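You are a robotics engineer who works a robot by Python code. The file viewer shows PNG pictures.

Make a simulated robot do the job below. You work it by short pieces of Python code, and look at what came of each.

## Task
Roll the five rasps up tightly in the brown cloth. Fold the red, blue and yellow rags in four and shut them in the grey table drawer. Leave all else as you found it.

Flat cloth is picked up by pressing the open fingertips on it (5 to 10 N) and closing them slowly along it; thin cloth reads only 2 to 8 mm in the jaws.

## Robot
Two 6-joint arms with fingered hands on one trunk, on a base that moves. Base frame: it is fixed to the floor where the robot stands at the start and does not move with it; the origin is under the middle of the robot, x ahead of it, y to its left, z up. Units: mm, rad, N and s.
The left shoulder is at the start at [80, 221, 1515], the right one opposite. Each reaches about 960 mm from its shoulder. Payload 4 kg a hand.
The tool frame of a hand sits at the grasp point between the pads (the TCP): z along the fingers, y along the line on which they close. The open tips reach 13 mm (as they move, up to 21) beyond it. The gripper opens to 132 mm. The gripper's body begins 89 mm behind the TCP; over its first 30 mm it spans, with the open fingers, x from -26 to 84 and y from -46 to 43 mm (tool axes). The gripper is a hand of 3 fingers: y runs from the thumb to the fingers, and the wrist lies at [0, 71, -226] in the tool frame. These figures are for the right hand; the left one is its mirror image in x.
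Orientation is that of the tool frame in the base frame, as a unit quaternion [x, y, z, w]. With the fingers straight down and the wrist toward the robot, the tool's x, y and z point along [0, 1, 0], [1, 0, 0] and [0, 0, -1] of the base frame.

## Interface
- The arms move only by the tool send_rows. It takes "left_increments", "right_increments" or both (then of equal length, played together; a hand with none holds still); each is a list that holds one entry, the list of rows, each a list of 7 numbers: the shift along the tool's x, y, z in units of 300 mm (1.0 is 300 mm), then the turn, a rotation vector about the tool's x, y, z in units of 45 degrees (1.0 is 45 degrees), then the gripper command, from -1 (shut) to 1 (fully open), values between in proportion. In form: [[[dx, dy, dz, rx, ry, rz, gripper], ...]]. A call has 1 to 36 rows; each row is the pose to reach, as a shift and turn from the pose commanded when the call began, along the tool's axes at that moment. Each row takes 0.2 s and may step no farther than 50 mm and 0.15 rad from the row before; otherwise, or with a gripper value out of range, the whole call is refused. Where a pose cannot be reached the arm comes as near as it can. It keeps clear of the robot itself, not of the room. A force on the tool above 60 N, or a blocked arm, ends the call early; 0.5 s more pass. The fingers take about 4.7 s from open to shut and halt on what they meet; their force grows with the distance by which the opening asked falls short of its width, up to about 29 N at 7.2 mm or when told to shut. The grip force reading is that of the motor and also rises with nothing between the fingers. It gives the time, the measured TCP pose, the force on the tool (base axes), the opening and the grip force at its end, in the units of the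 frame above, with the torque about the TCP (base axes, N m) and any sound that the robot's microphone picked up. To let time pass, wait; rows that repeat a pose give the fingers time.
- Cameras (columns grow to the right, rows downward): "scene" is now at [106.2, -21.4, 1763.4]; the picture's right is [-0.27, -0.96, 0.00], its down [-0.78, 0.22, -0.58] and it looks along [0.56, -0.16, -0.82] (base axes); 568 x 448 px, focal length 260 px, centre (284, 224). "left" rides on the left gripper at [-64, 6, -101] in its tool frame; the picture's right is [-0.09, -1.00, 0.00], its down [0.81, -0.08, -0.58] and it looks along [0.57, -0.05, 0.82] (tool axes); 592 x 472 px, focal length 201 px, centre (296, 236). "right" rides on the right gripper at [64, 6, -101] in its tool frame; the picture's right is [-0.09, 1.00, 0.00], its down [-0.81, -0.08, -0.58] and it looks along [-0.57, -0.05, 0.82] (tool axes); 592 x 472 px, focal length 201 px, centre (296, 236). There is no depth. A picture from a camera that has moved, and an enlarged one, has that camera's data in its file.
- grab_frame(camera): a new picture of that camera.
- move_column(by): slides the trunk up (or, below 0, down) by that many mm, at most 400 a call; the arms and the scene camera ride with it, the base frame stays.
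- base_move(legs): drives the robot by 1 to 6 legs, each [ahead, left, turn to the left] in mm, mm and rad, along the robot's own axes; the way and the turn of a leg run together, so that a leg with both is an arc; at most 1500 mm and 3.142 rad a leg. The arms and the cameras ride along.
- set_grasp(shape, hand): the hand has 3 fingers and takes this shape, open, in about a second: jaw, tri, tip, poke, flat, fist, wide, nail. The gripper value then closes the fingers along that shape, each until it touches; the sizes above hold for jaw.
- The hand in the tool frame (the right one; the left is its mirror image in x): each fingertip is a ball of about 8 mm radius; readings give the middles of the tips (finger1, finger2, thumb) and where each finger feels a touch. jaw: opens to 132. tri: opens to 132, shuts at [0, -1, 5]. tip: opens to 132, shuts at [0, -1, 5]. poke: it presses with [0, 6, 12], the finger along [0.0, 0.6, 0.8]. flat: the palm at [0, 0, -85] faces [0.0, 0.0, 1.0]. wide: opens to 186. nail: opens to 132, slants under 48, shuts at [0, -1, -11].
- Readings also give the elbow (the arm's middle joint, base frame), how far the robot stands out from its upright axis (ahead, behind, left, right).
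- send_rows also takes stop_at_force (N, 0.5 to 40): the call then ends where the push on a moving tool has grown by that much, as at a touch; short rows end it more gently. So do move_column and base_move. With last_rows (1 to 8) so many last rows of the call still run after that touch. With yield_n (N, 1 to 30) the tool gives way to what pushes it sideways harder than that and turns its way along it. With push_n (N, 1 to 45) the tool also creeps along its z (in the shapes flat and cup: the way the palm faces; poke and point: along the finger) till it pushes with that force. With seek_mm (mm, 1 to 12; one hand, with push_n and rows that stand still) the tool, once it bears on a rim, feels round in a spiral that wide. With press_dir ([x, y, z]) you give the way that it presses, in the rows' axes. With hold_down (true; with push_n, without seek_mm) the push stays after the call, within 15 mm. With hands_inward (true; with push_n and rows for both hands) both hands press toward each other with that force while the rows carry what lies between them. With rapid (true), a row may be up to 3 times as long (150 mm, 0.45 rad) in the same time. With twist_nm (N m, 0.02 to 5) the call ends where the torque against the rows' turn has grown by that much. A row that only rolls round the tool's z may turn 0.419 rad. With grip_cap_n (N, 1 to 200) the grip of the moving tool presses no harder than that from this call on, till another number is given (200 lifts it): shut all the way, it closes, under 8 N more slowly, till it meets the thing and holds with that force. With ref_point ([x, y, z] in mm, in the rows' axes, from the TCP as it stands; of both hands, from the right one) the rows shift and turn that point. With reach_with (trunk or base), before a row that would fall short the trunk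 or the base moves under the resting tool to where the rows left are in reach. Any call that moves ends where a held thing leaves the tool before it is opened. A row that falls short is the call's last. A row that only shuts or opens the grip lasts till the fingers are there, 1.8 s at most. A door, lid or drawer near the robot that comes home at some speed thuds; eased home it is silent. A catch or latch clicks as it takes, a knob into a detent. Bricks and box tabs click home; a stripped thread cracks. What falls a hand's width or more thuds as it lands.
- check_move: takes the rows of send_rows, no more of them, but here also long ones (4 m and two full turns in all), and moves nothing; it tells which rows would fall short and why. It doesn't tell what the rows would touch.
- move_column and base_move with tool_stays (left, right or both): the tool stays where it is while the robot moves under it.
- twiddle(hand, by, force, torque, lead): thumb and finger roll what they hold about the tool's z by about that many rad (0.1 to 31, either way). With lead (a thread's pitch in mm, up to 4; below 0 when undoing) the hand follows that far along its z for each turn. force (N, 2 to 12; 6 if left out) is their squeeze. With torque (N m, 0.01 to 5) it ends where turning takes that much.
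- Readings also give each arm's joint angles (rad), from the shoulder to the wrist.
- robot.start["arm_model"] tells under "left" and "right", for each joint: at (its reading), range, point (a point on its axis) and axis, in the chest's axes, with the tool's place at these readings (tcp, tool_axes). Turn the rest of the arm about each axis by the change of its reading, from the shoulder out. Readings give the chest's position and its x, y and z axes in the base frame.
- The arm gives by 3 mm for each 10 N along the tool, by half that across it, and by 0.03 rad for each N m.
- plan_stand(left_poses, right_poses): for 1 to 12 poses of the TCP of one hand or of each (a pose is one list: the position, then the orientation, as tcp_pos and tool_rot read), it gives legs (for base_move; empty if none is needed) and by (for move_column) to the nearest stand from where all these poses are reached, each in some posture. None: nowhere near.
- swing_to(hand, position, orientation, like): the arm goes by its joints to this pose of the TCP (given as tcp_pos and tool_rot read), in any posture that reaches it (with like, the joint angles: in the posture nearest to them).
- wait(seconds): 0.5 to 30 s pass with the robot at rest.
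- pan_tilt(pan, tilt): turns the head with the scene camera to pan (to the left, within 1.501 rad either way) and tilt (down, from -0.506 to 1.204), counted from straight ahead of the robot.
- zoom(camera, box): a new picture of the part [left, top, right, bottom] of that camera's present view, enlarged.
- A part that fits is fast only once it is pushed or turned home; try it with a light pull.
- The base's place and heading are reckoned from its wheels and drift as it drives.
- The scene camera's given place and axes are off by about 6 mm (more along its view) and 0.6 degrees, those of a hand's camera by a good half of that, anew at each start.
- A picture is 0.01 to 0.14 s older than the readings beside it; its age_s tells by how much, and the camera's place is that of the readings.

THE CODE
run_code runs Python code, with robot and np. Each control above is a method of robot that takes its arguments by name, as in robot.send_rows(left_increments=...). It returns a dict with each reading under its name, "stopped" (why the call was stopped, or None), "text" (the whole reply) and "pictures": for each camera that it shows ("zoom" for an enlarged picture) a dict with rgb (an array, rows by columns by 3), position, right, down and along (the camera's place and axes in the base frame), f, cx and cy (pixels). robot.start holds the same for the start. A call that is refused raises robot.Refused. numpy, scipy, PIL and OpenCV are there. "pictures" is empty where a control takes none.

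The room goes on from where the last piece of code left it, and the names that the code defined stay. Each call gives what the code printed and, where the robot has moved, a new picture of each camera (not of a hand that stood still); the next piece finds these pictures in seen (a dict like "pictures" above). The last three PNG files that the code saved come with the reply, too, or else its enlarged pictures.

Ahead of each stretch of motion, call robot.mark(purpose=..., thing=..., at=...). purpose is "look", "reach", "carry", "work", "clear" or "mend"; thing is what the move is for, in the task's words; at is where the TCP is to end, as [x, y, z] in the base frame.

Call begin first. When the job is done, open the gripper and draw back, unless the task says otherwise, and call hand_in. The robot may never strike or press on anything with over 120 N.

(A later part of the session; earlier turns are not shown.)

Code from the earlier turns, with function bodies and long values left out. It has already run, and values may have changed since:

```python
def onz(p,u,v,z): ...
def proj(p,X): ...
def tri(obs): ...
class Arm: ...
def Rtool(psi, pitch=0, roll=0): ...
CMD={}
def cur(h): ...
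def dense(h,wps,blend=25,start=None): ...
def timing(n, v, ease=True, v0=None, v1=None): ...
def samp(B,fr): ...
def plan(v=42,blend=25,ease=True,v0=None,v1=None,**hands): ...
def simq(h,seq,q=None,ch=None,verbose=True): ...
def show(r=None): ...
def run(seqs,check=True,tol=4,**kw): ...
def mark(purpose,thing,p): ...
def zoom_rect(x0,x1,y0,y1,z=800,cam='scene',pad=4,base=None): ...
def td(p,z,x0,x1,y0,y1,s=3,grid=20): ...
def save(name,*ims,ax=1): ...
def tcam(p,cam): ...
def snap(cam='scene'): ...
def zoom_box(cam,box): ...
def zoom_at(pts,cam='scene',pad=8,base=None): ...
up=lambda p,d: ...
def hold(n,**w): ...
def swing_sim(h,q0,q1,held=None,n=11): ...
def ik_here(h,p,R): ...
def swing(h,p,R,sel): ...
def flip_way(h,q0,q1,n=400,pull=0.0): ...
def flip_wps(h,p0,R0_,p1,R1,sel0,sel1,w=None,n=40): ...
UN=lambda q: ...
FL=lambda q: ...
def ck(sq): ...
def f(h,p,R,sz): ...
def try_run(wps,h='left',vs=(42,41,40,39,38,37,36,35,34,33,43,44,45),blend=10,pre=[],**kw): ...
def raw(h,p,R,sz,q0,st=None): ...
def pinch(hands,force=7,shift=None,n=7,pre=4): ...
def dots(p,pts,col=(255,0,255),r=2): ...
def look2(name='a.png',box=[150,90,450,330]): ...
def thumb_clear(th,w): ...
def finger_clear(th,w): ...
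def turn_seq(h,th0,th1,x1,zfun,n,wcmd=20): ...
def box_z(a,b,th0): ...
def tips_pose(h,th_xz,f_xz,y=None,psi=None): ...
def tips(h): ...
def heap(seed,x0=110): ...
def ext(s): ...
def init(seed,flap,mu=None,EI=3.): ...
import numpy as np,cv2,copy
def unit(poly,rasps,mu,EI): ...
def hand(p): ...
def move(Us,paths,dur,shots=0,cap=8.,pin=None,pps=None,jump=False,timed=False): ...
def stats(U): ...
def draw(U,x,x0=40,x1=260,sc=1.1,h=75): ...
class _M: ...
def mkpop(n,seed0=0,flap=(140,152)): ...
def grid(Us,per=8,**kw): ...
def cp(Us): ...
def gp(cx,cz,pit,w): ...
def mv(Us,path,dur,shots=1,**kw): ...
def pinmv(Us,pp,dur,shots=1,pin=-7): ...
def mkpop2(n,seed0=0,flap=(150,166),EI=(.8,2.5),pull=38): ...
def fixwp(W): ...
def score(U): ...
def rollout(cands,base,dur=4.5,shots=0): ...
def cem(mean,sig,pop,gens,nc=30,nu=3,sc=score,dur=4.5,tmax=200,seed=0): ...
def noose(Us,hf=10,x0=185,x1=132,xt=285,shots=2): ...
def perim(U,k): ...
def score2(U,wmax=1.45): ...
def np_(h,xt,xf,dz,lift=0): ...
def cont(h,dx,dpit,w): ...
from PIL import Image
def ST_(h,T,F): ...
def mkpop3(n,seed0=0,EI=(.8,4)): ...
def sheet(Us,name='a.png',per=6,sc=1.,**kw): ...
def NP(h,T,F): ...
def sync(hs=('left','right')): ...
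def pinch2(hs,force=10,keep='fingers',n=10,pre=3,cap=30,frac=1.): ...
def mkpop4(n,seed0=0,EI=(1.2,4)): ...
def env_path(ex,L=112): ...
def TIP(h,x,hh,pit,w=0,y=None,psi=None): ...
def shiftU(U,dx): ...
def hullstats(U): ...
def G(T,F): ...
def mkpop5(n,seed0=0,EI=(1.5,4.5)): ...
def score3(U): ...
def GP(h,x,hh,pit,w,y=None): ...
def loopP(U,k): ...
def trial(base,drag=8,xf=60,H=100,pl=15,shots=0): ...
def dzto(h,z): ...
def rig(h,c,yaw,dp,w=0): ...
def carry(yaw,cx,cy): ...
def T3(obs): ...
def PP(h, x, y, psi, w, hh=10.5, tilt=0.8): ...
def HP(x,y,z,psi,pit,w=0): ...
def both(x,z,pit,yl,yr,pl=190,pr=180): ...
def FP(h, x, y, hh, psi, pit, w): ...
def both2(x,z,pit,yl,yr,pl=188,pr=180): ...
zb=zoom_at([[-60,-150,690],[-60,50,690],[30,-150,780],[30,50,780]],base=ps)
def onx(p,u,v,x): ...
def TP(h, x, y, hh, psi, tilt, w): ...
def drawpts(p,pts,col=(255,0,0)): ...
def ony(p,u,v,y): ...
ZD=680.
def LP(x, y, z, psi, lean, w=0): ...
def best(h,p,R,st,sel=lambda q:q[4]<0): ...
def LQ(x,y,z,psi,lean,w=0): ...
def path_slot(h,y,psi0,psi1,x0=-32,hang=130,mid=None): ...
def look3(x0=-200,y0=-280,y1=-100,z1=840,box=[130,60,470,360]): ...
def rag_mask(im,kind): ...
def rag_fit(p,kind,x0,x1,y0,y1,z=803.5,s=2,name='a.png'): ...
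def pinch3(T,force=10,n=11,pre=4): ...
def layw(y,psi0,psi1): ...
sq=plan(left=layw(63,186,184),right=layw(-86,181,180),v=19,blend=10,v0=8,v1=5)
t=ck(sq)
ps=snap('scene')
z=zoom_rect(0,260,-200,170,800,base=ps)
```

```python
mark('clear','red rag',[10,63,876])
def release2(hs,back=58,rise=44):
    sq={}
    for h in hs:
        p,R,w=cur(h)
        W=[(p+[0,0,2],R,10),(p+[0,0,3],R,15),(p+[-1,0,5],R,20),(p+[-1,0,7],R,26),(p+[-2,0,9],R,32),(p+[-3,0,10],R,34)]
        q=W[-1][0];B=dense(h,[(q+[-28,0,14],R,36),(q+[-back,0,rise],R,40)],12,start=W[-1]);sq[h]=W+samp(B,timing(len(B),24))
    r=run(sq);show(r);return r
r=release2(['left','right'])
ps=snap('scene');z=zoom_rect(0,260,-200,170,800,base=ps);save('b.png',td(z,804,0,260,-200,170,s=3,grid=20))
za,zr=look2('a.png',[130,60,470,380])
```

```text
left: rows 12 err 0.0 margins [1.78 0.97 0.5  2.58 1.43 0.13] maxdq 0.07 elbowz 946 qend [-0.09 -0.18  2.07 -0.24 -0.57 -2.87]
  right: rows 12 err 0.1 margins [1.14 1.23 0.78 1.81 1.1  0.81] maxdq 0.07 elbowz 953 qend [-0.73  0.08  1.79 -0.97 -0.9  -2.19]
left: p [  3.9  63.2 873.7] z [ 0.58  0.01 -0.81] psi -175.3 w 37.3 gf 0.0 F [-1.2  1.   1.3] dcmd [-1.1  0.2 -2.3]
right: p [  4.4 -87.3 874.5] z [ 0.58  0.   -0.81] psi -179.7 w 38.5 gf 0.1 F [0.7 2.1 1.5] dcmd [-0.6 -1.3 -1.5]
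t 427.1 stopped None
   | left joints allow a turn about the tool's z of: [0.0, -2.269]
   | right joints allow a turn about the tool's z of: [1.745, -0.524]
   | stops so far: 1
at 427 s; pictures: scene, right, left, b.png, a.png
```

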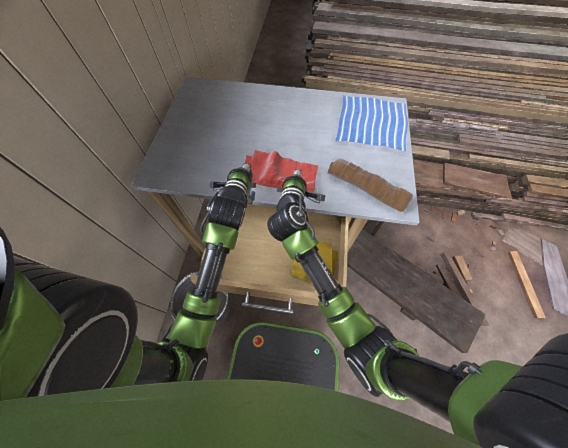

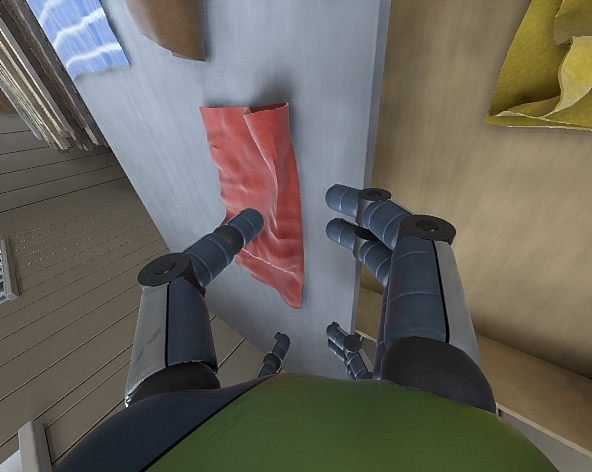

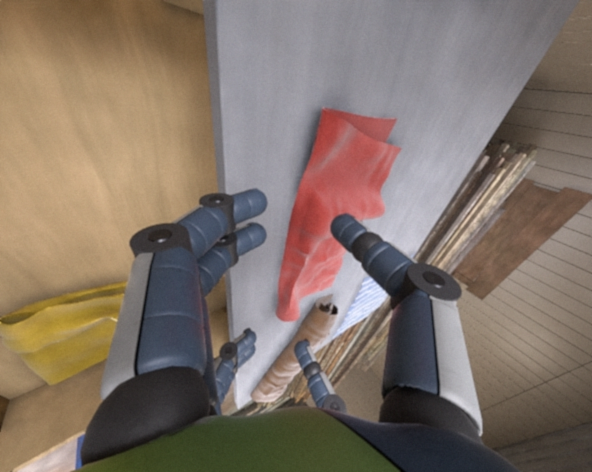

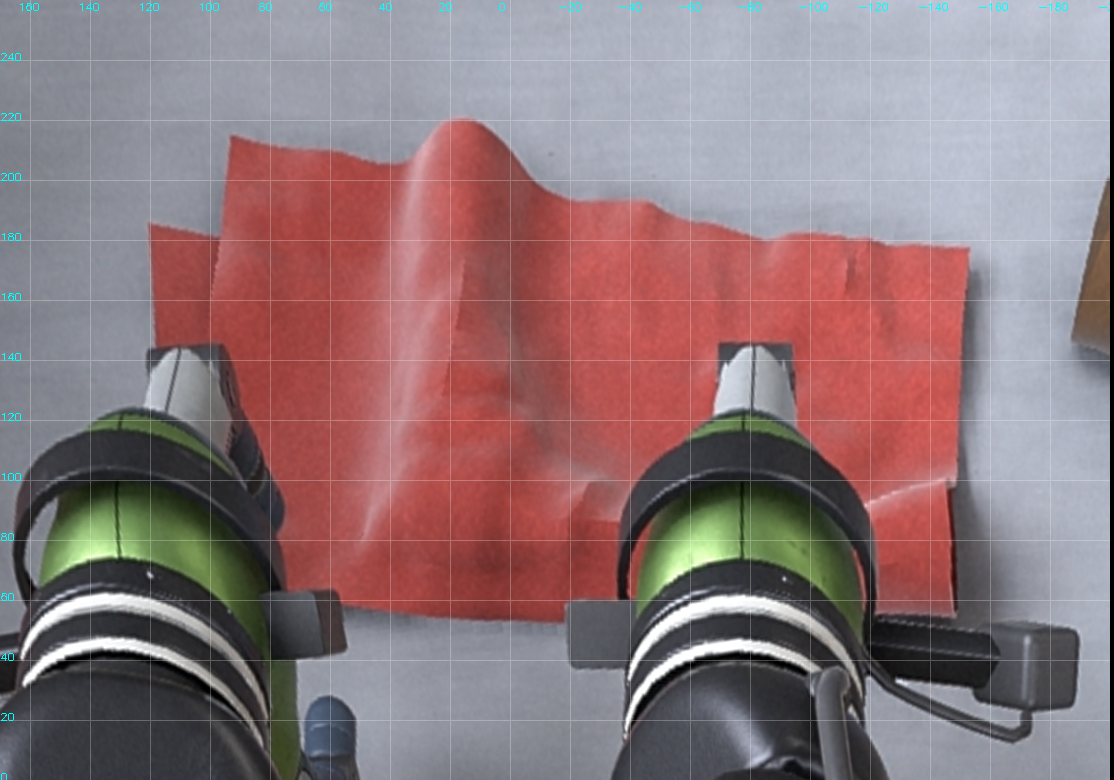

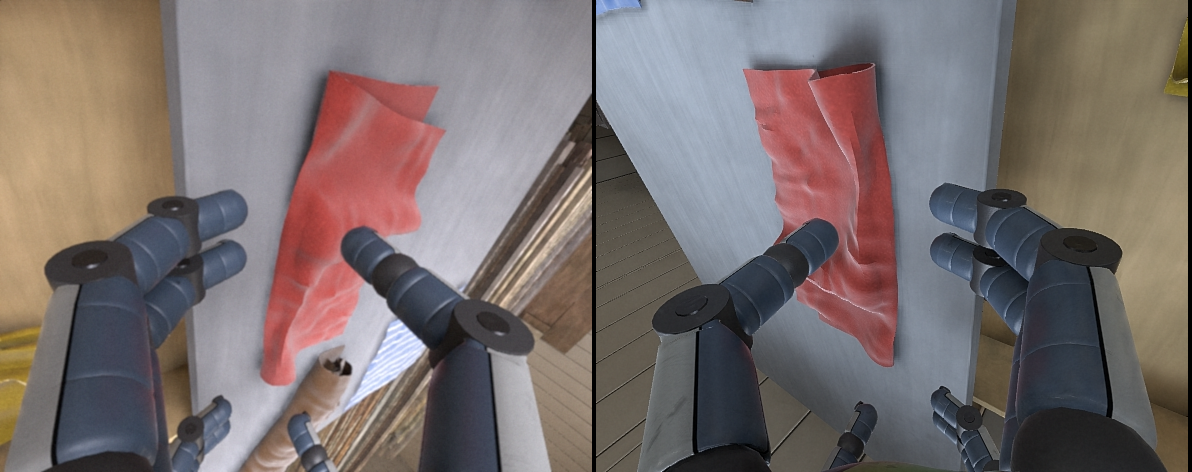

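```python
print('top corner',tri([(za,445,128),(z,*proj(z,[215,93,804]))]))
print('bot corner',tri([(za,438,87),(z,*proj(z,[186,120,804]))]))
print('wave',tri([(za,418,226),(z,*proj(z,[220,15,804]))]))
print('fold L',tri([(za,330,72),(zr,290,366)]),onz(za,330,72,805))
print('right corner',tri([(zr,147,69),(z,*proj(z,[177,-153,804]))]), 'right fold',tri([(zr,277,65),(z,*proj(z,[56,-149,804]))]))
save('a.png',zoom_box('left',[310,95,420,230])['rgb'],zoom_box('right',[190,85,305,170])['rgb'])
```

```text
top corner (array([214.47,  93.75, 806.  ]), [np.float64(1.4269146989196386), np.float64(1.4269146989194796)])
bot corner (array([190.8 , 122.46, 799.39]), [np.float64(0.9599426382618949), np.float64(0.9599426382617691)])
wave (array([198.99,  11.19, 828.3 ]), [np.float64(0.9966992697194581), np.float64(0.996699269719481)])
fold L (array([ 70.05, 121.65, 810.24]), [np.float64(3.6875138970143424), np.float64(3.6875138970144077)]) [ 69.86 121.56 805.  ]
right corner (array([ 172.11, -151.79,  809.6 ]), [np.float64(1.0001772863972627), np.float64(1.0001772863972784)]) right fold (array([  37.81, -148.04,  830.06]), [np.float64(0.20269761190554308), np.float64(0.20269761190546856)])
at 427 s; pictures: a.png
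```

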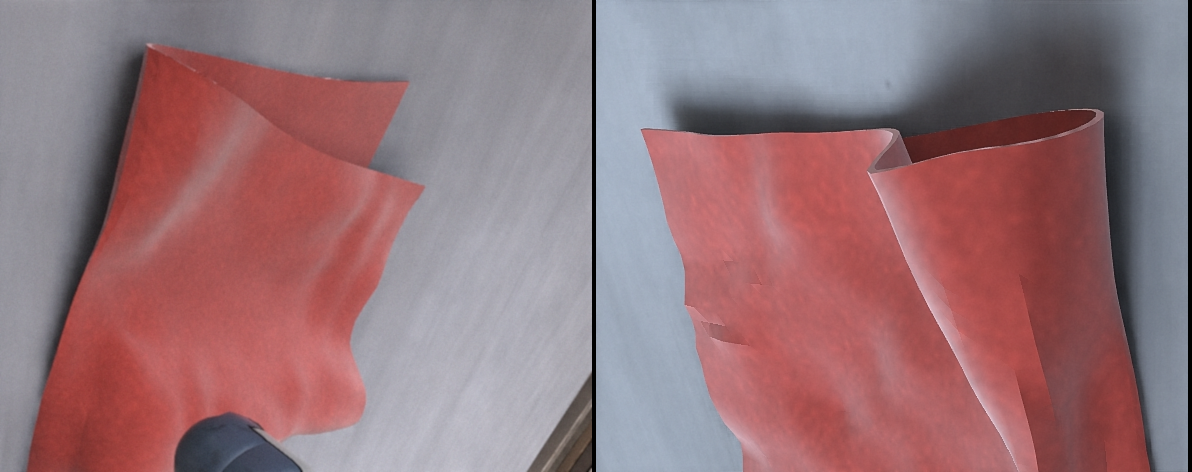

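```python
p,R,w=TP('left',201,76,10.5,194,12,40)
mark('reach','red rag',p)
parkR=(np.array([90,-330,905.]),Rtool(165,-8),90)
sq=plan(left=[(p+[-70,-4,62],Rtool(192,-6),40),(p+[-2,0,22],R,40),(p,R,w)],right=[([20,-170,900],Rtool(175,-24),55),parkR],v=36,v1=5,blend=18)
t=ck(sq);print(t)
r=run(sq);show(r);print(tips('left'))
pe,Re,_=TP('left',197,102,10.5,194,12,40)
mark('work','red rag',pe)
seq=[(p,R,w)]*2+[(p+(pe-p)*f,R,w) for f in(.1,.28,.5,.72,.9,1)]
r=run({'left':seq},push_n=4);sync(['left']);show(r);print(tips('left'))
ps=snap('scene');z=zoom_rect(0,260,-200,170,800,base=ps);save('b.png',td(z,804,0,260,-200,170,s=3,grid=20))
save('a.png',zoom_box('left',[60,90,420,400])['rgb'])
```

```text
every row is in reach
  left: rows 12 err 0.1 margins [1.78 1.01 0.51 2.63 0.76 0.12] maxdq 0.25 elbowz 947 qend [-0.04  0.82  0.75 -0.14 -1.1  -2.83]
  right: rows 12 err 0.0 margins [1.17 1.23 0.64 1.95 0.72 0.2 ] maxdq 0.13 elbowz 953 qend [-0.09  0.35  1.74 -0.25 -1.28 -2.8 ]
left: p [174.2  69.9 820.8] z [-0.2  -0.04 -0.98] psi -166.1 w 37.8 gf 0.1 F [-0.2 -0.4  4.8] dcmd [-0.1  0.6 -1.1]
right: p [  90.7 -332.5  904.4] z [ 0.13 -0.01 -0.99] psi 165.3 w 90.9 gf 0.1 F [0.4 0.6 0.8] dcmd [ 0.7 -2.5 -0.6]
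t 430.3 stopped None
   | left joints allow a turn about the tool's z of: [0.0, -0.524]
   | right joints allow a turn about the tool's z of: [1.396, -0.175]
   | stops so far: 1
[[144.4  75.  821.1]
 [150.2  51.2 821.4]
 [199.3  76.1 811.3]]
  left: rows 8 err 0.1 margins [1.83 1.35 0.73 2.72 0.89 0.12] maxdq 0.02 elbowz 1087 qend [ 0.    0.79  0.8  -0.12 -1.12 -2.88]
left: p [171.2  95.3 822.1] z [-0.2  -0.05 -0.98] psi -166.1 w 38.0 gf 0.0 F [ 1.5 -1.7  4.9] dcmd [ 0.4 -0.2  1.5]
right: p [  90.6 -332.6  904.5] z [ 0.13 -0.01 -0.99] psi 165.3 w 90.9 gf 0.0 F [0.4 0.6 0.9] dcmd [ 0.6 -2.6 -0.5]
t 432.5 stopped None
   | left joints allow a turn about the tool's z of: [0.0, -0.698]
   | stops so far: 1
[[141.3 100.4 822.3]
 [147.2  76.6 822.6]
 [197.7 102.2 811. ]]
at 433 s; pictures: scene, right, left, b.png, a.png
```

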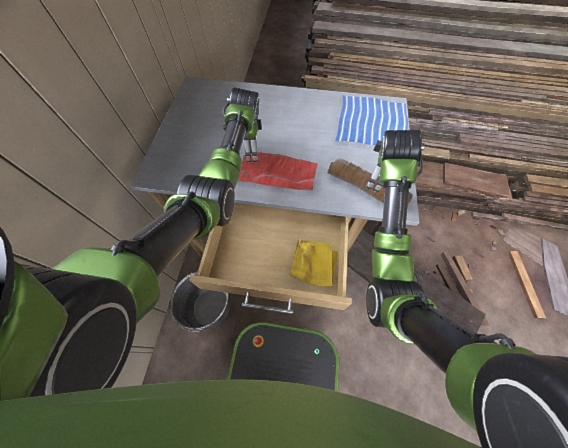

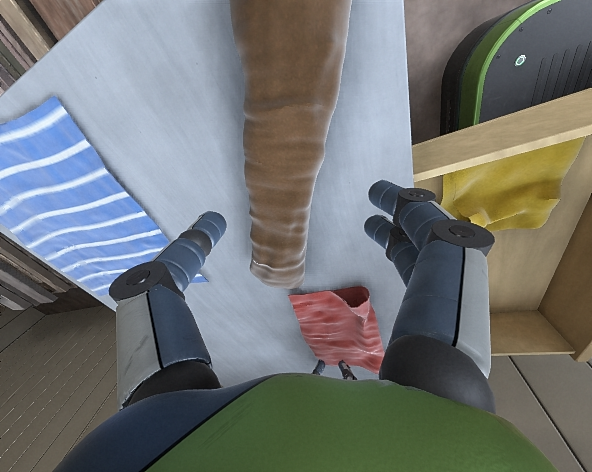

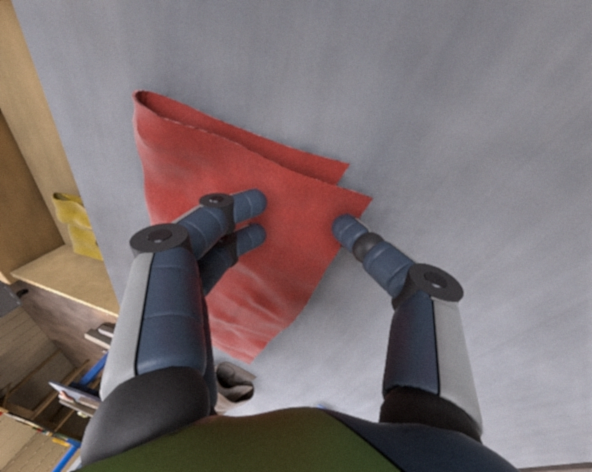

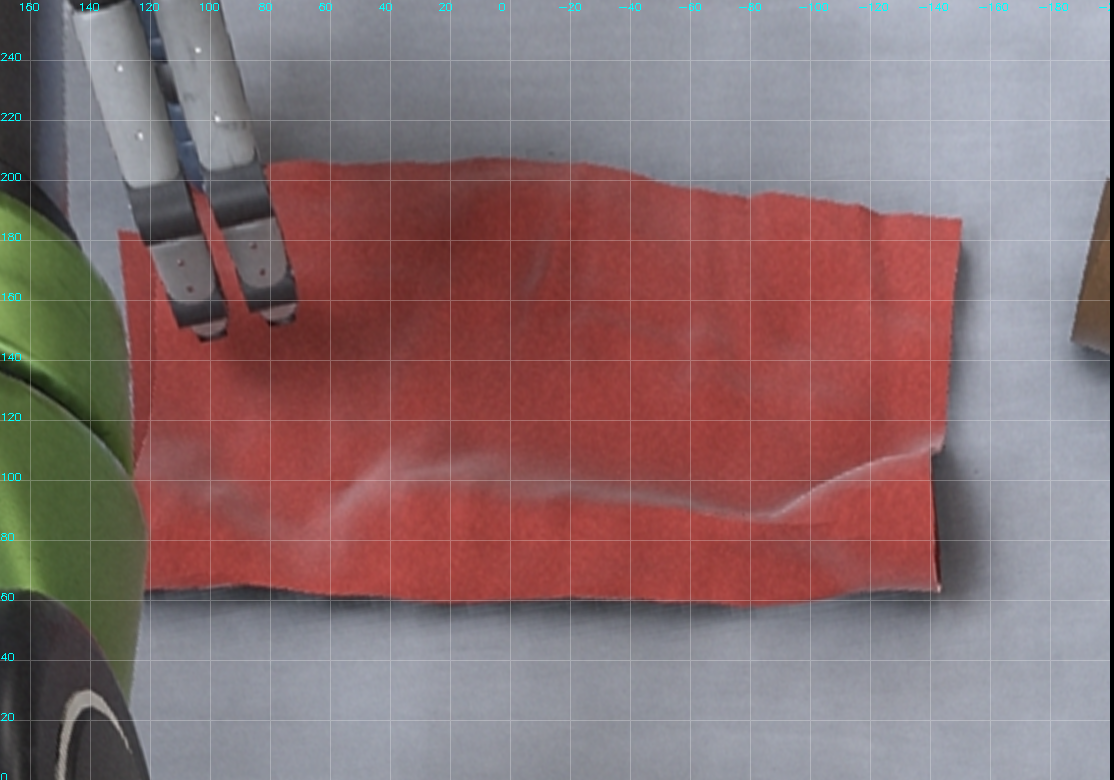

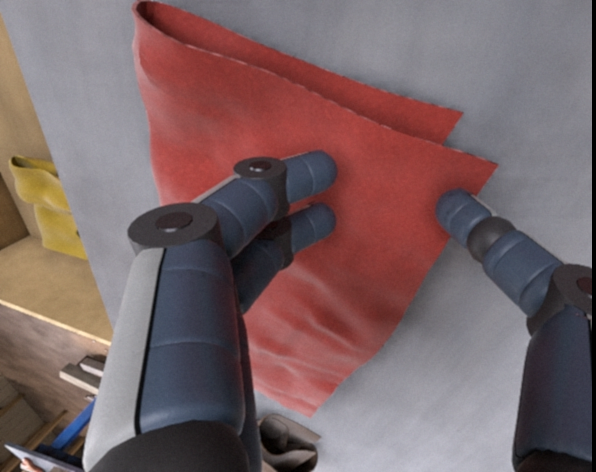

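```python
p0,R0,w0=cur('left')
p,R,w=PP('left',123,-9.5,269,60,hh=11.5)
mark('reach','red rag',p)
sq=plan(left=[(up(p0,30),R0,44),(p+[8,22,48],Rtool(258),60),(p+[0,0,20],R,60),(p,R,w)],v=44,v1=5,blend=16)
r=run(sq);show(r);print(tips('left'))
pl=snap('left');save('a.png',td(pl,805,0,260,-200,170,s=3,grid=20))
```

```text
left: rows 14 err 0.1 margins [1.6  1.38 0.77 2.16 0.24 0.11] maxdq 0.16 elbowz 1061 qend [-0.26  0.77  0.81 -0.67 -1.73 -1.39]
left: p [121.5  -9.8 817.3] z [-0.01 -0.01 -1.  ] psi -91.0 w 59.0 gf 0.1 F [ 0.5 -0.3  0.8] dcmd [-1.5  0.1 -0.3]
right: p [  90.7 -332.6  904.7] z [ 0.13 -0.01 -0.99] psi 165.3 w 90.9 gf 0.1 F [0.3 0.5 1.3] dcmd [ 0.7 -2.6 -0.3]
t 436.6 stopped None
   | left joints allow a turn about the tool's z of: [1.571, -0.524]
   | stops so far: 1
[[108.6 -46.4 811.7]
 [133.  -47.8 812.1]
 [122.1  29.4 812.3]]
at 437 s; pictures: scene, left, a.png
```

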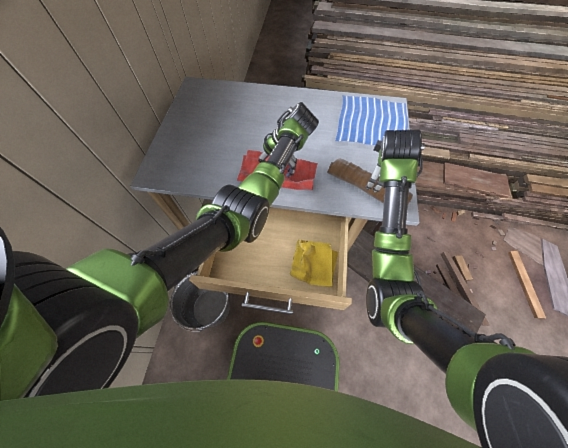

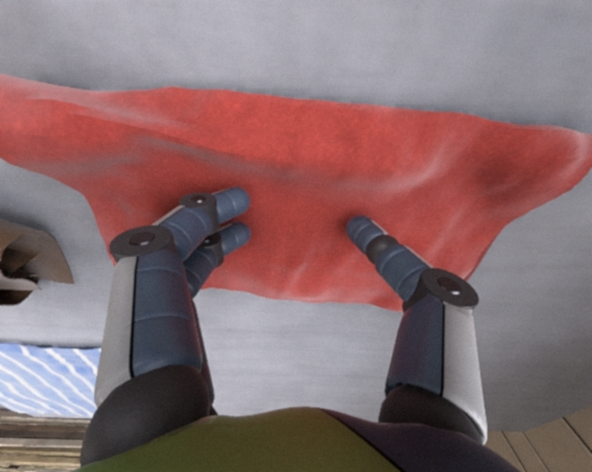

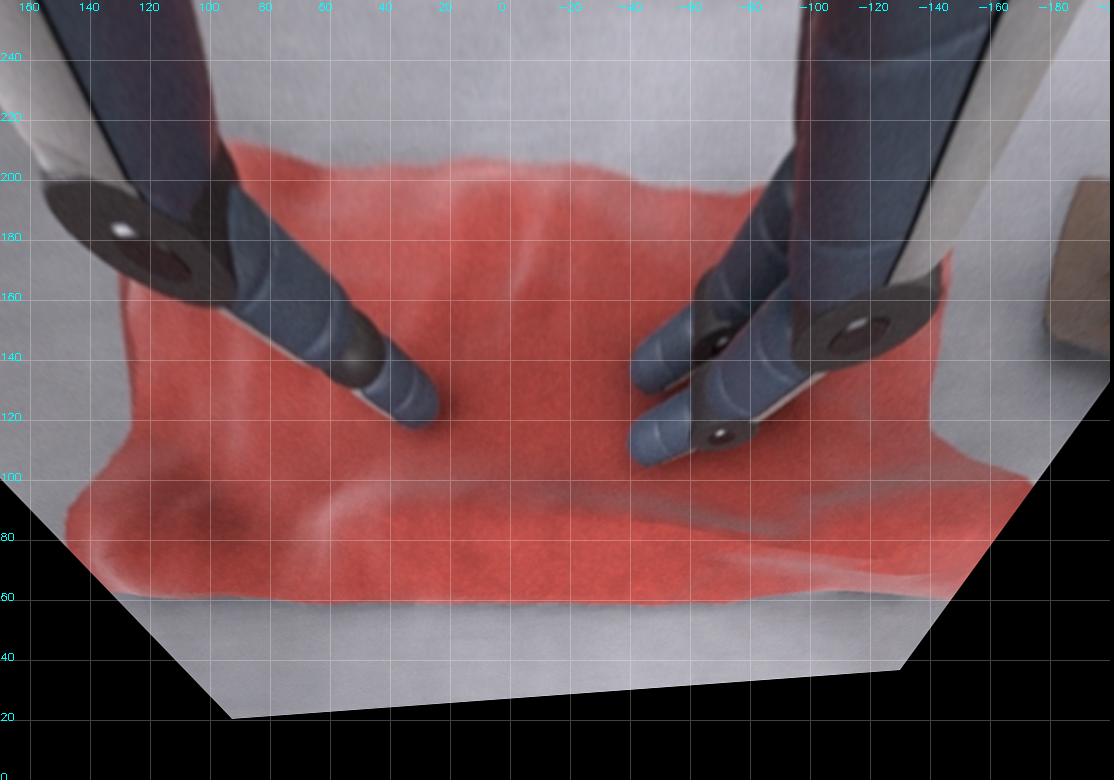

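```python
mark('work','red rag',[123,-9,813])
r=pinch3({'left':PP('left',124,-8.5,269,60,hh=10.5)},n=12,pre=3);print(tips('left'))
save('a.png',zoom_box('left',[100,40,500,350])['rgb'],zoom_box('right',[270,265,410,375])['rgb'])
```

```text
left: p [123.6  -9.  812.5] z [-0.   -0.01 -1.  ] psi -91.0 w 10.1 gf 29.3 F [ 0.7 -0.6  9.1] dcmd [ 0.1 -0.1  2.7]
right: p [  90.2 -333.   905. ] z [ 0.13 -0.   -0.99] psi 165.3 w 90.9 gf 0.1 F [1.  0.5 0.5] dcmd [ 0.2 -3.   0. ]
t 443.7 stopped None
   | left_mean force: [-0.03, -0.62, 9.52]
   | right_mean force: [0.8, 0.68, 1.12]
   | left joints allow a turn about the tool's z of: [1.571, -0.349]
   | stops so far: 1
[[111.4 -17.  809.8]
 [135.6 -15.7 810.1]
 [123.2  -2.8 813.3]]
at 444 s; pictures: scene, left, a.png
```

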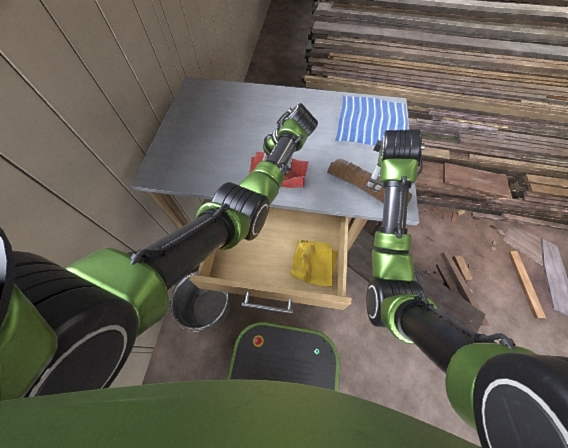

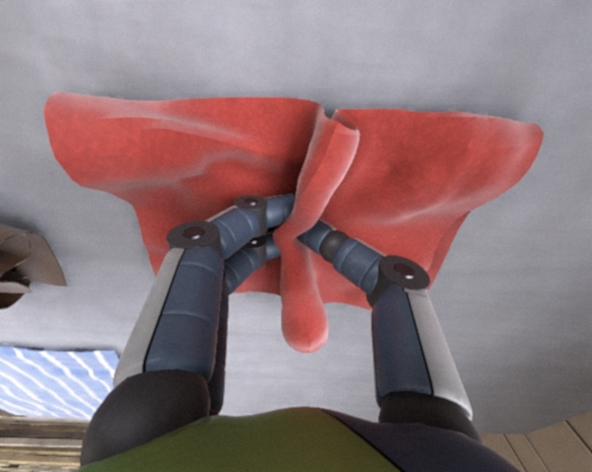

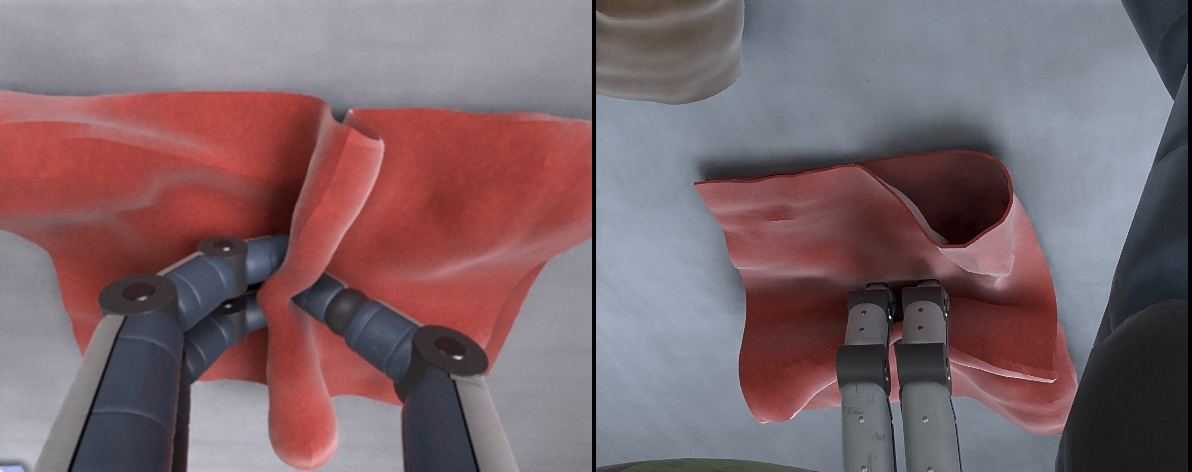

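```python
e=[-42,88,808]
mark('work','red rag',[118,-6,940])
sq1=plan(left=[([123.5,-9,830],Rtool(269),0),([123,-9,895],Rtool(269),0),([112,-4,945],Rtool(262,-2),0)],v=22,v0=5,v1=20)
save_cmd=[x.copy() if hasattr(x,'copy') else x for x in CMD['left']]
B=dense('left',[([10,62,948],Rtool(218,-3),0),([-58,78,925],Rtool(197,-7),0),([-56,82,855],Rtool(193,-10),0),(e,Rtool(191,-13),0)],25,start=sq1['left'][-1])
s2=samp(B,timing(len(B),34,v0=22))
seq=sq1['left']+s2
t=ck({'left':seq});print(t,len(seq));simq('left',seq)
p,R,w=seq[-1]
def lay_wps(y,psis,hang,xe=-186,ze=705):
    z0=ZD+hang
    return [([-48,y,z0-2],Rtool(psis[0],-17),0),([-62,y,z0-8],Rtool(psis[0],-22),0),([-104,y,z0-22],Rtool(psis[1],-28),0),([-150,y,z0-48],Rtool(psis[2],-28),0),([xe+8,y,ze+22],Rtool(psis[2],-26),0),([xe,y,ze],Rtool(psis[2],-24),0)]
B=dense('left',lay_wps(90,(190,187,185),113),10,start=seq[-1]);s3=samp(B,timing(len(B),16,v0=8,v1=5))
_,Qs=simq('left',seq+s3);print(np.round(Qs[len(seq):],2))
```

```text
every row is in reach 25
  left: rows 25 err 0.0 margins [1.6  1.03 0.35 2.1  0.07 0.12] maxdq 0.14 elbowz 947 qend [-0.03 -0.13  2.   -0.17 -0.97 -2.88]
  left: rows 41 err 0.1 margins [1.6  0.55 0.35 2.1  0.07 0.11] maxdq 0.14 elbowz 947 qend [-0.   -0.6   1.95 -0.21 -0.25 -2.87]
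[[-0.03 -0.15  2.   -0.17 -0.92 -2.88]
 [-0.03 -0.18  1.99 -0.17 -0.85 -2.88]
 [-0.02 -0.22  1.99 -0.18 -0.76 -2.86]
 [-0.02 -0.27  2.   -0.2  -0.68 -2.84]
 [-0.02 -0.32  2.02 -0.21 -0.6  -2.84]
 [-0.02 -0.38  2.03 -0.21 -0.52 -2.84]
 [-0.01 -0.43  2.03 -0.21 -0.44 -2.85]
 [-0.01 -0.47  2.03 -0.21 -0.39 -2.86]
 [-0.01 -0.5   2.03 -0.2  -0.35 -2.87]
 [-0.   -0.53  2.03 -0.19 -0.31 -2.88]
 [-0.   -0.56  2.02 -0.19 -0.28 -2.89]
 [-0.   -0.58  2.01 -0.19 -0.27 -2.89]
 [-0.   -0.6   2.   -0.2  -0.26 -2.88]
 [-0.   -0.6   1.98 -0.21 -0.25 -2.88]
 [-0.   -0.6   1.96 -0.21 -0.25 -2.87]
 [-0.   -0.6   1.95 -0.21 -0.25 -2.87]]
at 444 s; pictures: scene
```

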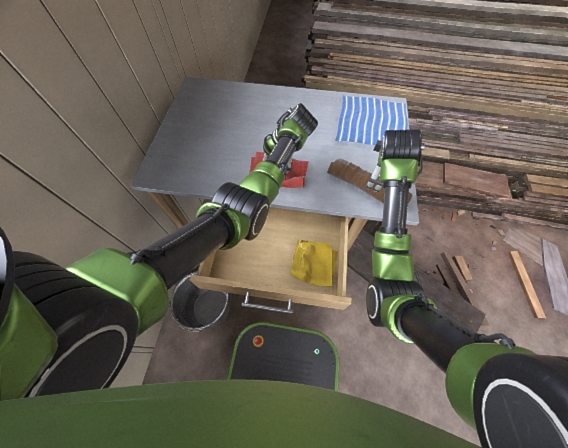

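```python
sq1=plan(left=[([123.5,-9,830],Rtool(269),0),([123,-9,895],Rtool(269),0),([112,-4,945],Rtool(262,-2),0)],v=22,v0=5)
r=run(sq1);show(r)
za=zoom_box('left',[130,60,470,360]);zr=zoom_at([[40,-60,800],[210,40,800],[40,40,960],[210,-60,960]],'right');save('a.png',za['rgb'],zr['rgb'])
```

```text
left: rows 10 err 0.1 margins [1.6  1.38 0.74 2.1  0.07 1.26] maxdq 0.09 elbowz 1066 qend [-0.27  0.72  1.27 -0.76 -1.94 -1.74]
left: p [110.8  -3.1 943.3] z [ 0.03 -0.   -1.  ] psi -98.1 w 9.2 gf 29.1 F [ 0.4 -0.6  0.1] dcmd [-1.2  0.9 -1.7]
right: p [  90.7 -332.6  904.8] z [ 0.13 -0.01 -0.99] psi 165.3 w 90.9 gf 0.1 F [1.  0.4 0.3] dcmd [ 0.7 -2.6 -0.2]
t 446.0 stopped None
   | left joints allow a turn about the tool's z of: [1.396, 0.0]
   | stops so far: 1
at 447 s; pictures: scene, left, a.png
```

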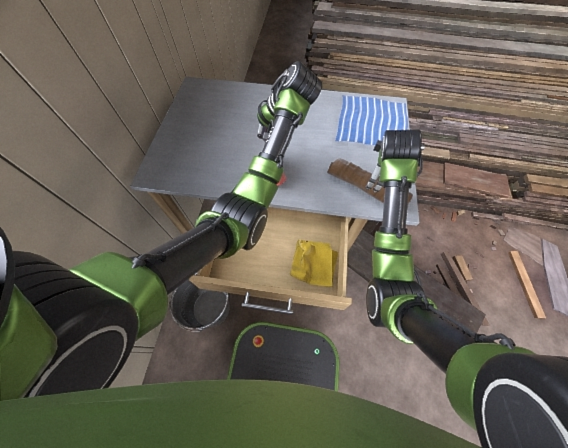

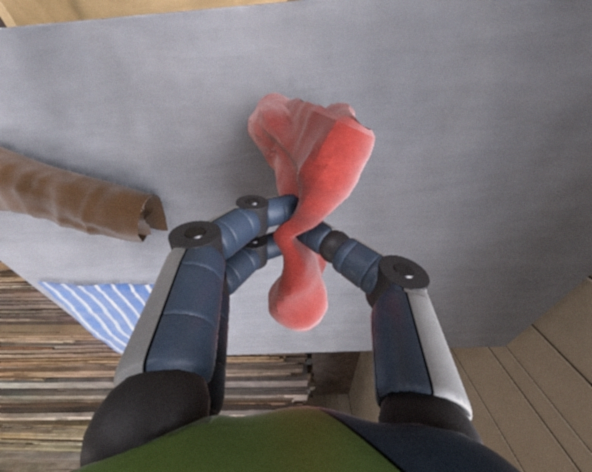

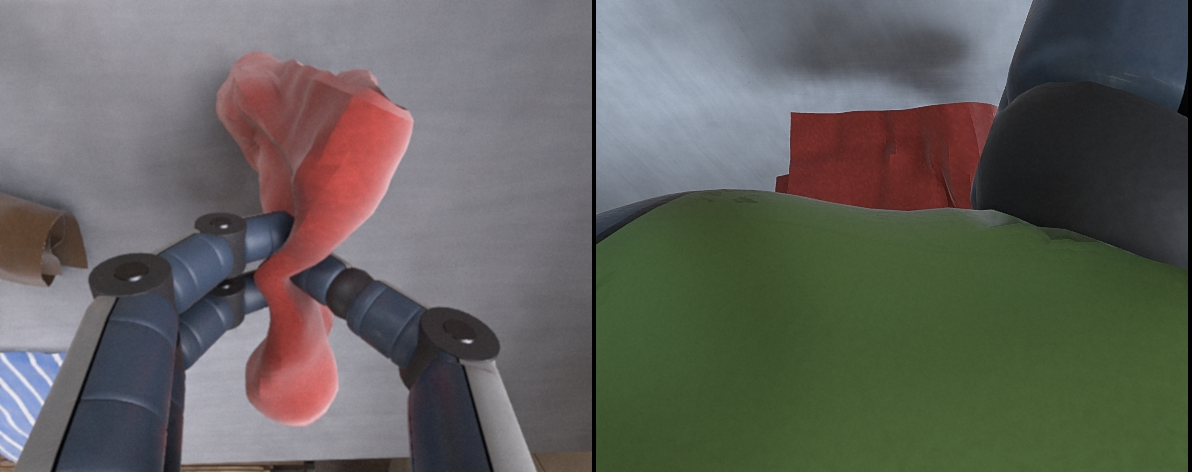

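```python
print(np.round(ony(zr,196,113,-28)),np.round(ony(zr,390,103,-30)))
e=[-42,88,806]
mark('carry','red rag',e)
sq=plan(left=[([10,62,948],Rtool(218,-3),0),([-58,78,925],Rtool(197,-7),0),([-56,82,855],Rtool(193,-10),0),(e,Rtool(191,-13),0)],v=34)
r=run(sq);show(r)
P=[[-120,0,680],[0,175,680],[-120,175,840],[0,0,840]]
za=zoom_box('left',[130,20,470,360]);zs=zoom_at(P);save('a.png',za['rgb'],zs['rgb'],zoom_at(P,'right')['rgb'])
```

```text
[175. -28. 830.] [ 57. -30. 830.]
  left: rows 17 err 0.0 margins [1.6  1.02 0.35 2.1  0.08 0.13] maxdq 0.14 elbowz 946 qend [-0.03 -0.13  2.   -0.18 -0.96 -2.88]
left: p [-42.3  88.  805.1] z [ 0.22 -0.   -0.97] psi -168.5 w 8.8 gf 29.0 F [-0.6  0.2  1.3] dcmd [-0.3 -0.  -0.9]
right: p [  90.6 -332.3  904.8] z [ 0.13 -0.01 -0.99] psi 165.3 w 90.9 gf 0.1 F [1.2 0.5 0.3] dcmd [ 0.6 -2.3 -0.2]
t 452.1 stopped None
   | left joints allow a turn about the tool's z of: [0.0, -1.745]
   | stops so far: 1
at 452 s; pictures: scene, left, a.png
```

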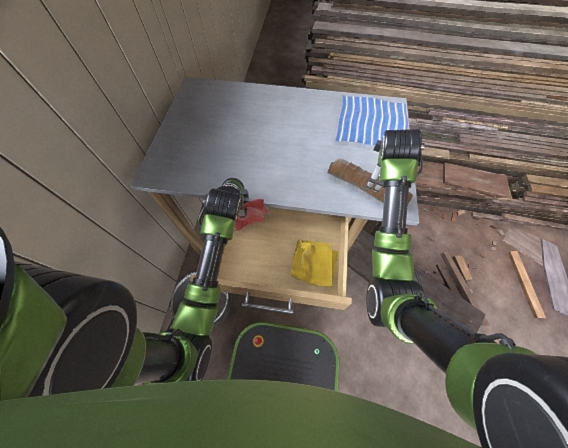

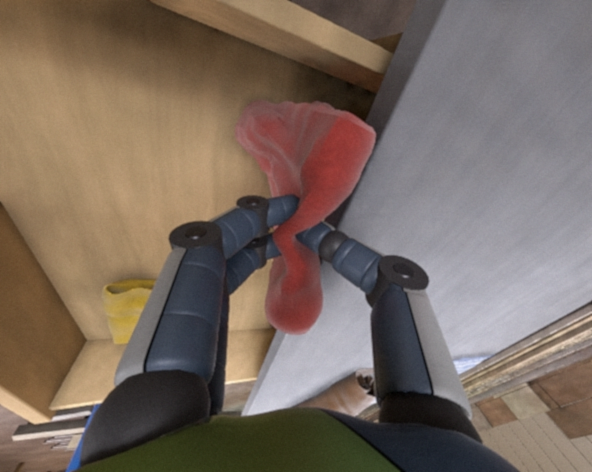

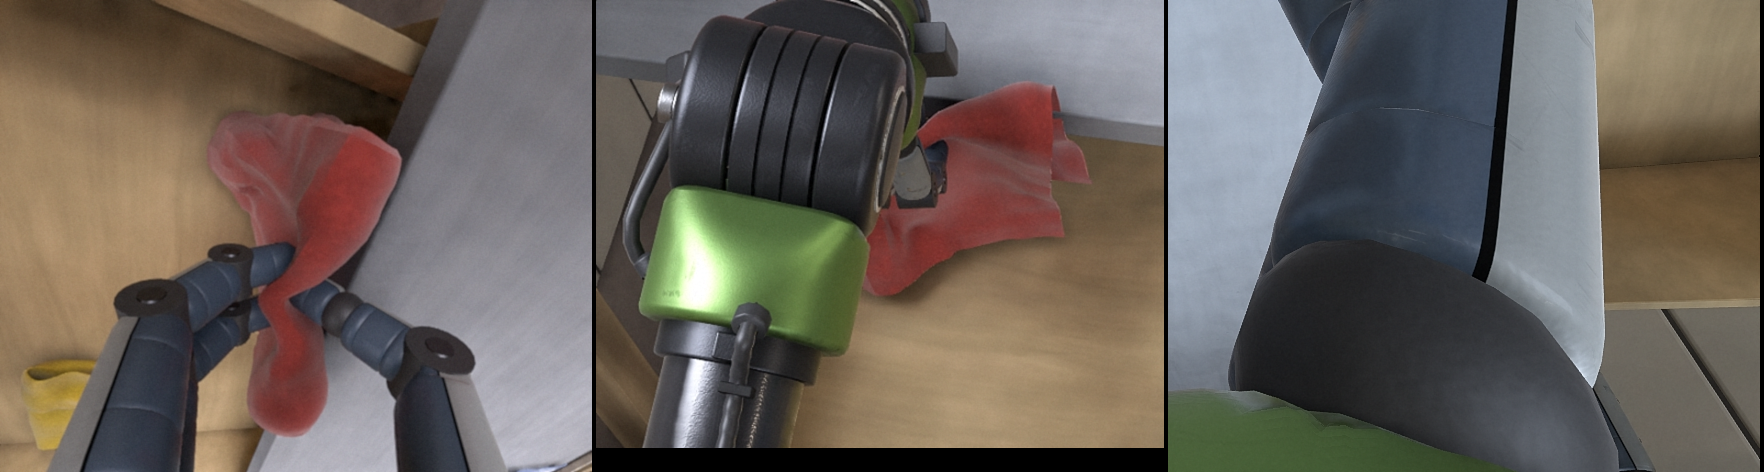

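```python
print(np.round(onz(zs,285,295,692)),np.round(onz(zs,467,237,692)),np.round(onz(zs,493,183,692)),np.round(onz(za,212,160,692)),np.round(onz(za,240,112,692)))
mark('carry','red rag',[-186,90,705])
sq=plan(left=lay_wps(90,(190,187,185),113),v=16,blend=10,v0=8,v1=5)
t=ck(sq);print(t)
if 'every row' in t:
    r=run(sq);show(r)
z=zoom_at([[-230,-20,690],[-30,180,690],[-230,180,690],[-30,-20,690]])
save('a.png',td(z,688,-240,-20,-30,180,s=4,grid=20))
za=zoom_box('left',[190,50,510,350]);save('b.png',za['rgb'])
```

```text
[-80. 110. 692.] [-28.  16. 692.] [  9.   8. 692.] [-76. 106. 692.] [-64. 137. 692.]
every row is in reach
  left: rows 16 err 0.1 margins [1.84 0.55 0.53 2.64 1.09 0.12] maxdq 0.08 elbowz 947 qend [-0.   -0.6   1.95 -0.23 -0.25 -2.86]
left: p [-187.1   90.3  704.2] z [ 0.41 -0.   -0.91] psi -174.6 w 8.6 gf 28.6 F [-0.4  0.4  1.6] dcmd [-1.1  0.3 -0.8]
right: p [  90.6 -332.2  904.8] z [ 0.13 -0.01 -0.99] psi 165.3 w 90.9 gf 0.0 F [1.2 0.2 0.5] dcmd [ 0.6 -2.2 -0.2]
t 456.1 stopped None
   | left joints allow a turn about the tool's z of: [0.0, 0.0]
   | stops so far: 1
at 456 s; pictures: scene, left, a.png, b.png
```

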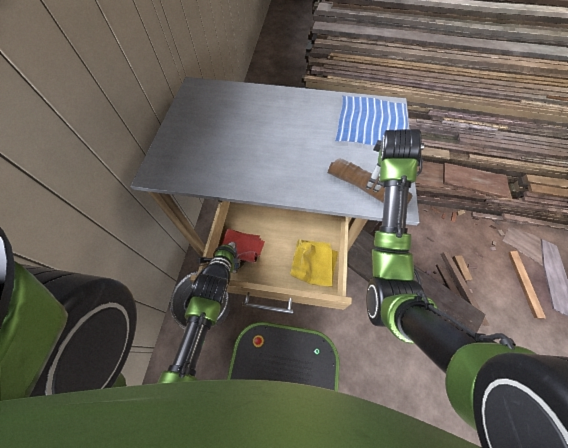

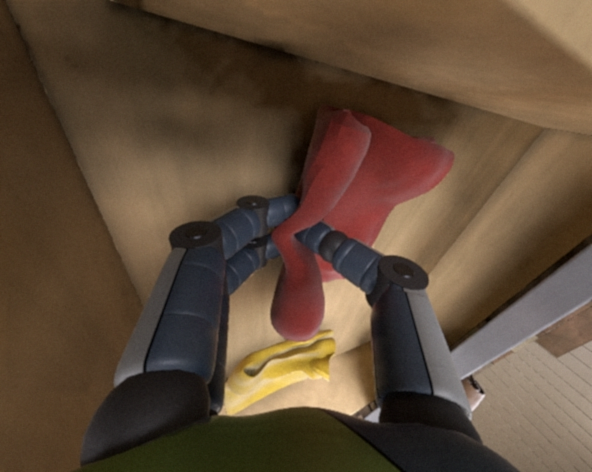

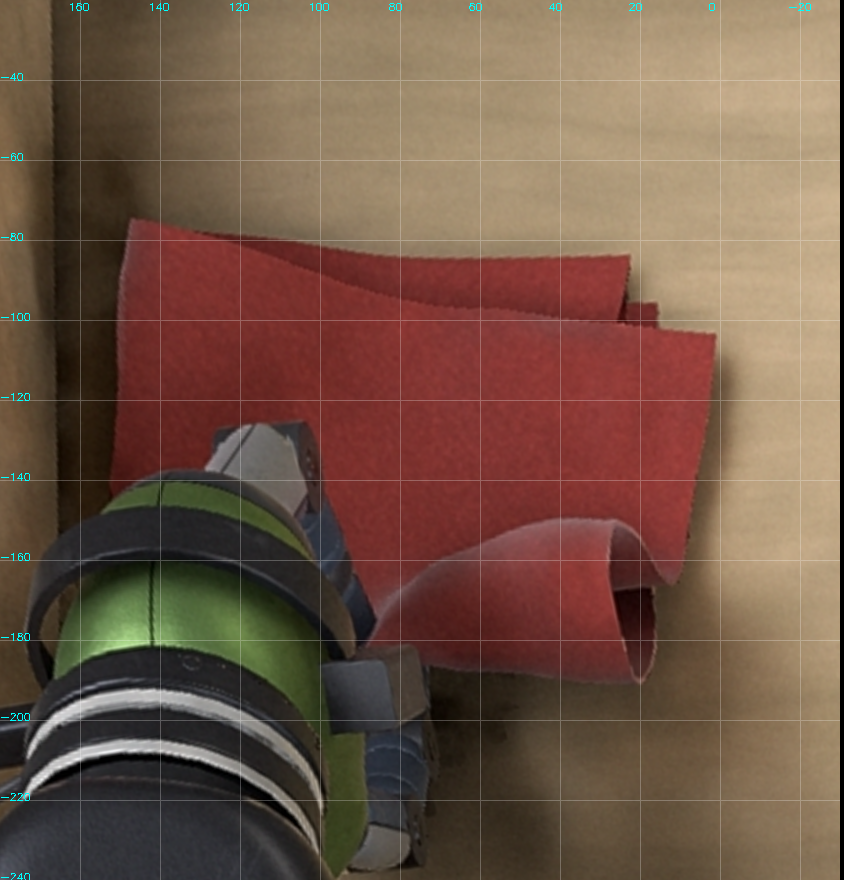

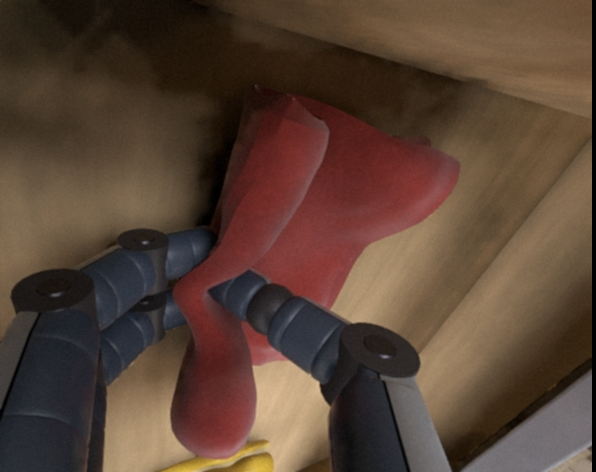

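```python
p,R,w=cur('left')
e=np.array([-150,120,890.])
mark('clear','red rag',e)
q=p+[0,7,0]
rel=[(p+[0,3,0],R,0),(q,R,0),(q,R,8),(q+[0,0,-1],R,14),(q,R,20),(q+[1,0,1],R,26),(q+[2,0,3],R,32),(q+[2,0,5],R,36)]
B=dense('left',[(q+[-2,0,45],Rtool(187,-18),40),(q+[8,8,125],Rtool(194,-10),48),(e,Rtool(200,-5),54)],14,start=rel[-1])
seq=rel+samp(B,timing(len(B),38,v0=10))
t=ck({'left':seq});print(t)
if 'every row' in t:
    r=run({'left':seq});show(r)
ps=snap('scene')
z=zoom_at([[-250,-280,690],[-30,180,690],[-250,180,690],[-30,-280,690]],base=ps)
save('a.png',td(z,688,-260,-20,-290,180,s=3,grid=20))
za=zoom_at([[-230,0,680],[-60,165,680],[-230,165,720],[-60,0,720]],'left');save('b.png',za['rgb'])
zb=zoom_rect(280,620,-510,-180,800,base=ps);Cb,Xb=rag_fit(zb,'blue',280,620,-510,-180,name='c.png')
```

```text
every row is in reach
  left: rows 16 err 16.4 margins [1.83 0.56 0.17 2.67 0.6  0.  ] maxdq 0.22 elbowz 950 qend [ 0.04 -0.24  2.4  -0.19 -1.4  -2.87]
Traceback (most recent call last):
  File "code209", line 10, in <module>
    r=run({'left':seq});show(r)
  File "code8", line 80, in run
    if simq(h,s)[0]>tol: raise RuntimeError('unreachable in model '+h)
                         ^^^^^^^^^^^^^^^^^^^^^^^^^^^^^^^^^^^^^^^^^^^^^
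RuntimeError: unreachable in model left
at 456 s; pictures: scene
```

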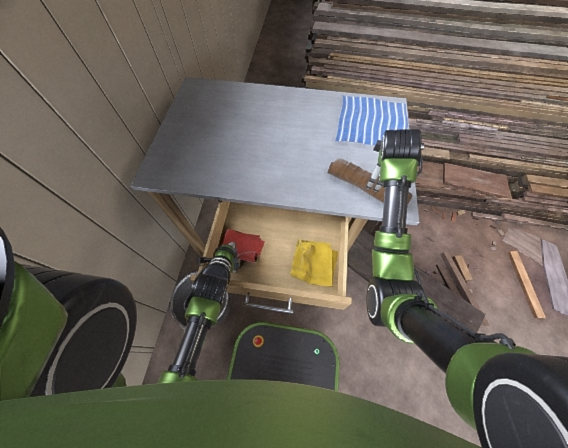

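```python
p,R0_,w=cur('left');R=Rtool(188,-24)
q=p+[0,6,0]
rel=[(p+[0,3,0],Rtool(186.5,-24),0),(q,R,0),(q,R,8),(q+[0,0,-1],R,14),(q,R,20),(q+[1,0,1],R,26),(q+[2,0,3],R,32),(q+[2,0,5],R,36)]
B=dense('left',[(q+[-2,-2,45],Rtool(191,-18),40),(q+[8,4,125],Rtool(197,-10),48),(e,Rtool(202,-5),54)],14,start=rel[-1])
seq=rel+samp(B,timing(len(B),38,v0=10))
r=run({'left':seq});show(r)
ps=snap('scene')
z=zoom_at([[-250,-280,690],[-30,180,690],[-250,180,690],[-30,-280,690]],base=ps)
save('a.png',td(z,688,-260,-20,-290,180,s=3,grid=20))
za=zoom_at([[-230,0,680],[-60,165,680],[-230,165,720],[-60,0,720]],'left');save('b.png',za['rgb'])
zb=zoom_rect(280,620,-510,-180,800,base=ps);Cb,Xb=rag_fit(zb,'blue',280,620,-510,-180,name='c.png')
```

```text
left: rows 16 err 0.0 margins [1.84 0.56 0.17 2.56 0.6  0.17] maxdq 0.22 elbowz 950 qend [ 0.03 -0.23  2.4  -0.22 -1.41 -2.83]
left: p [-150.4  120.3  889.2] z [ 0.08 -0.01 -1.  ] psi -157.9 w 53.8 gf 0.0 F [-0.2 -0.3  0.3] dcmd [-0.4  0.3 -0.8]
right: p [  90.7 -332.2  904.8] z [ 0.13 -0.01 -0.99] psi 165.3 w 90.9 gf 0.0 F [1.  0.3 0.4] dcmd [ 0.7 -2.2 -0.2]
t 460.3 stopped None
   | left joints allow a turn about the tool's z of: [0.0, -1.047]
   | stops so far: 1
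corners FL FR NR NL [[582.0, -220.0], [570.0, -489.0], [416.0, -487.0], [307.0, -206.0]] centroid [ 457.2 -338. ] area 63692 size [215. 279.] rot 10.0 -2.1
at 460 s; pictures: scene, left, a.png, b.png, c.png
```

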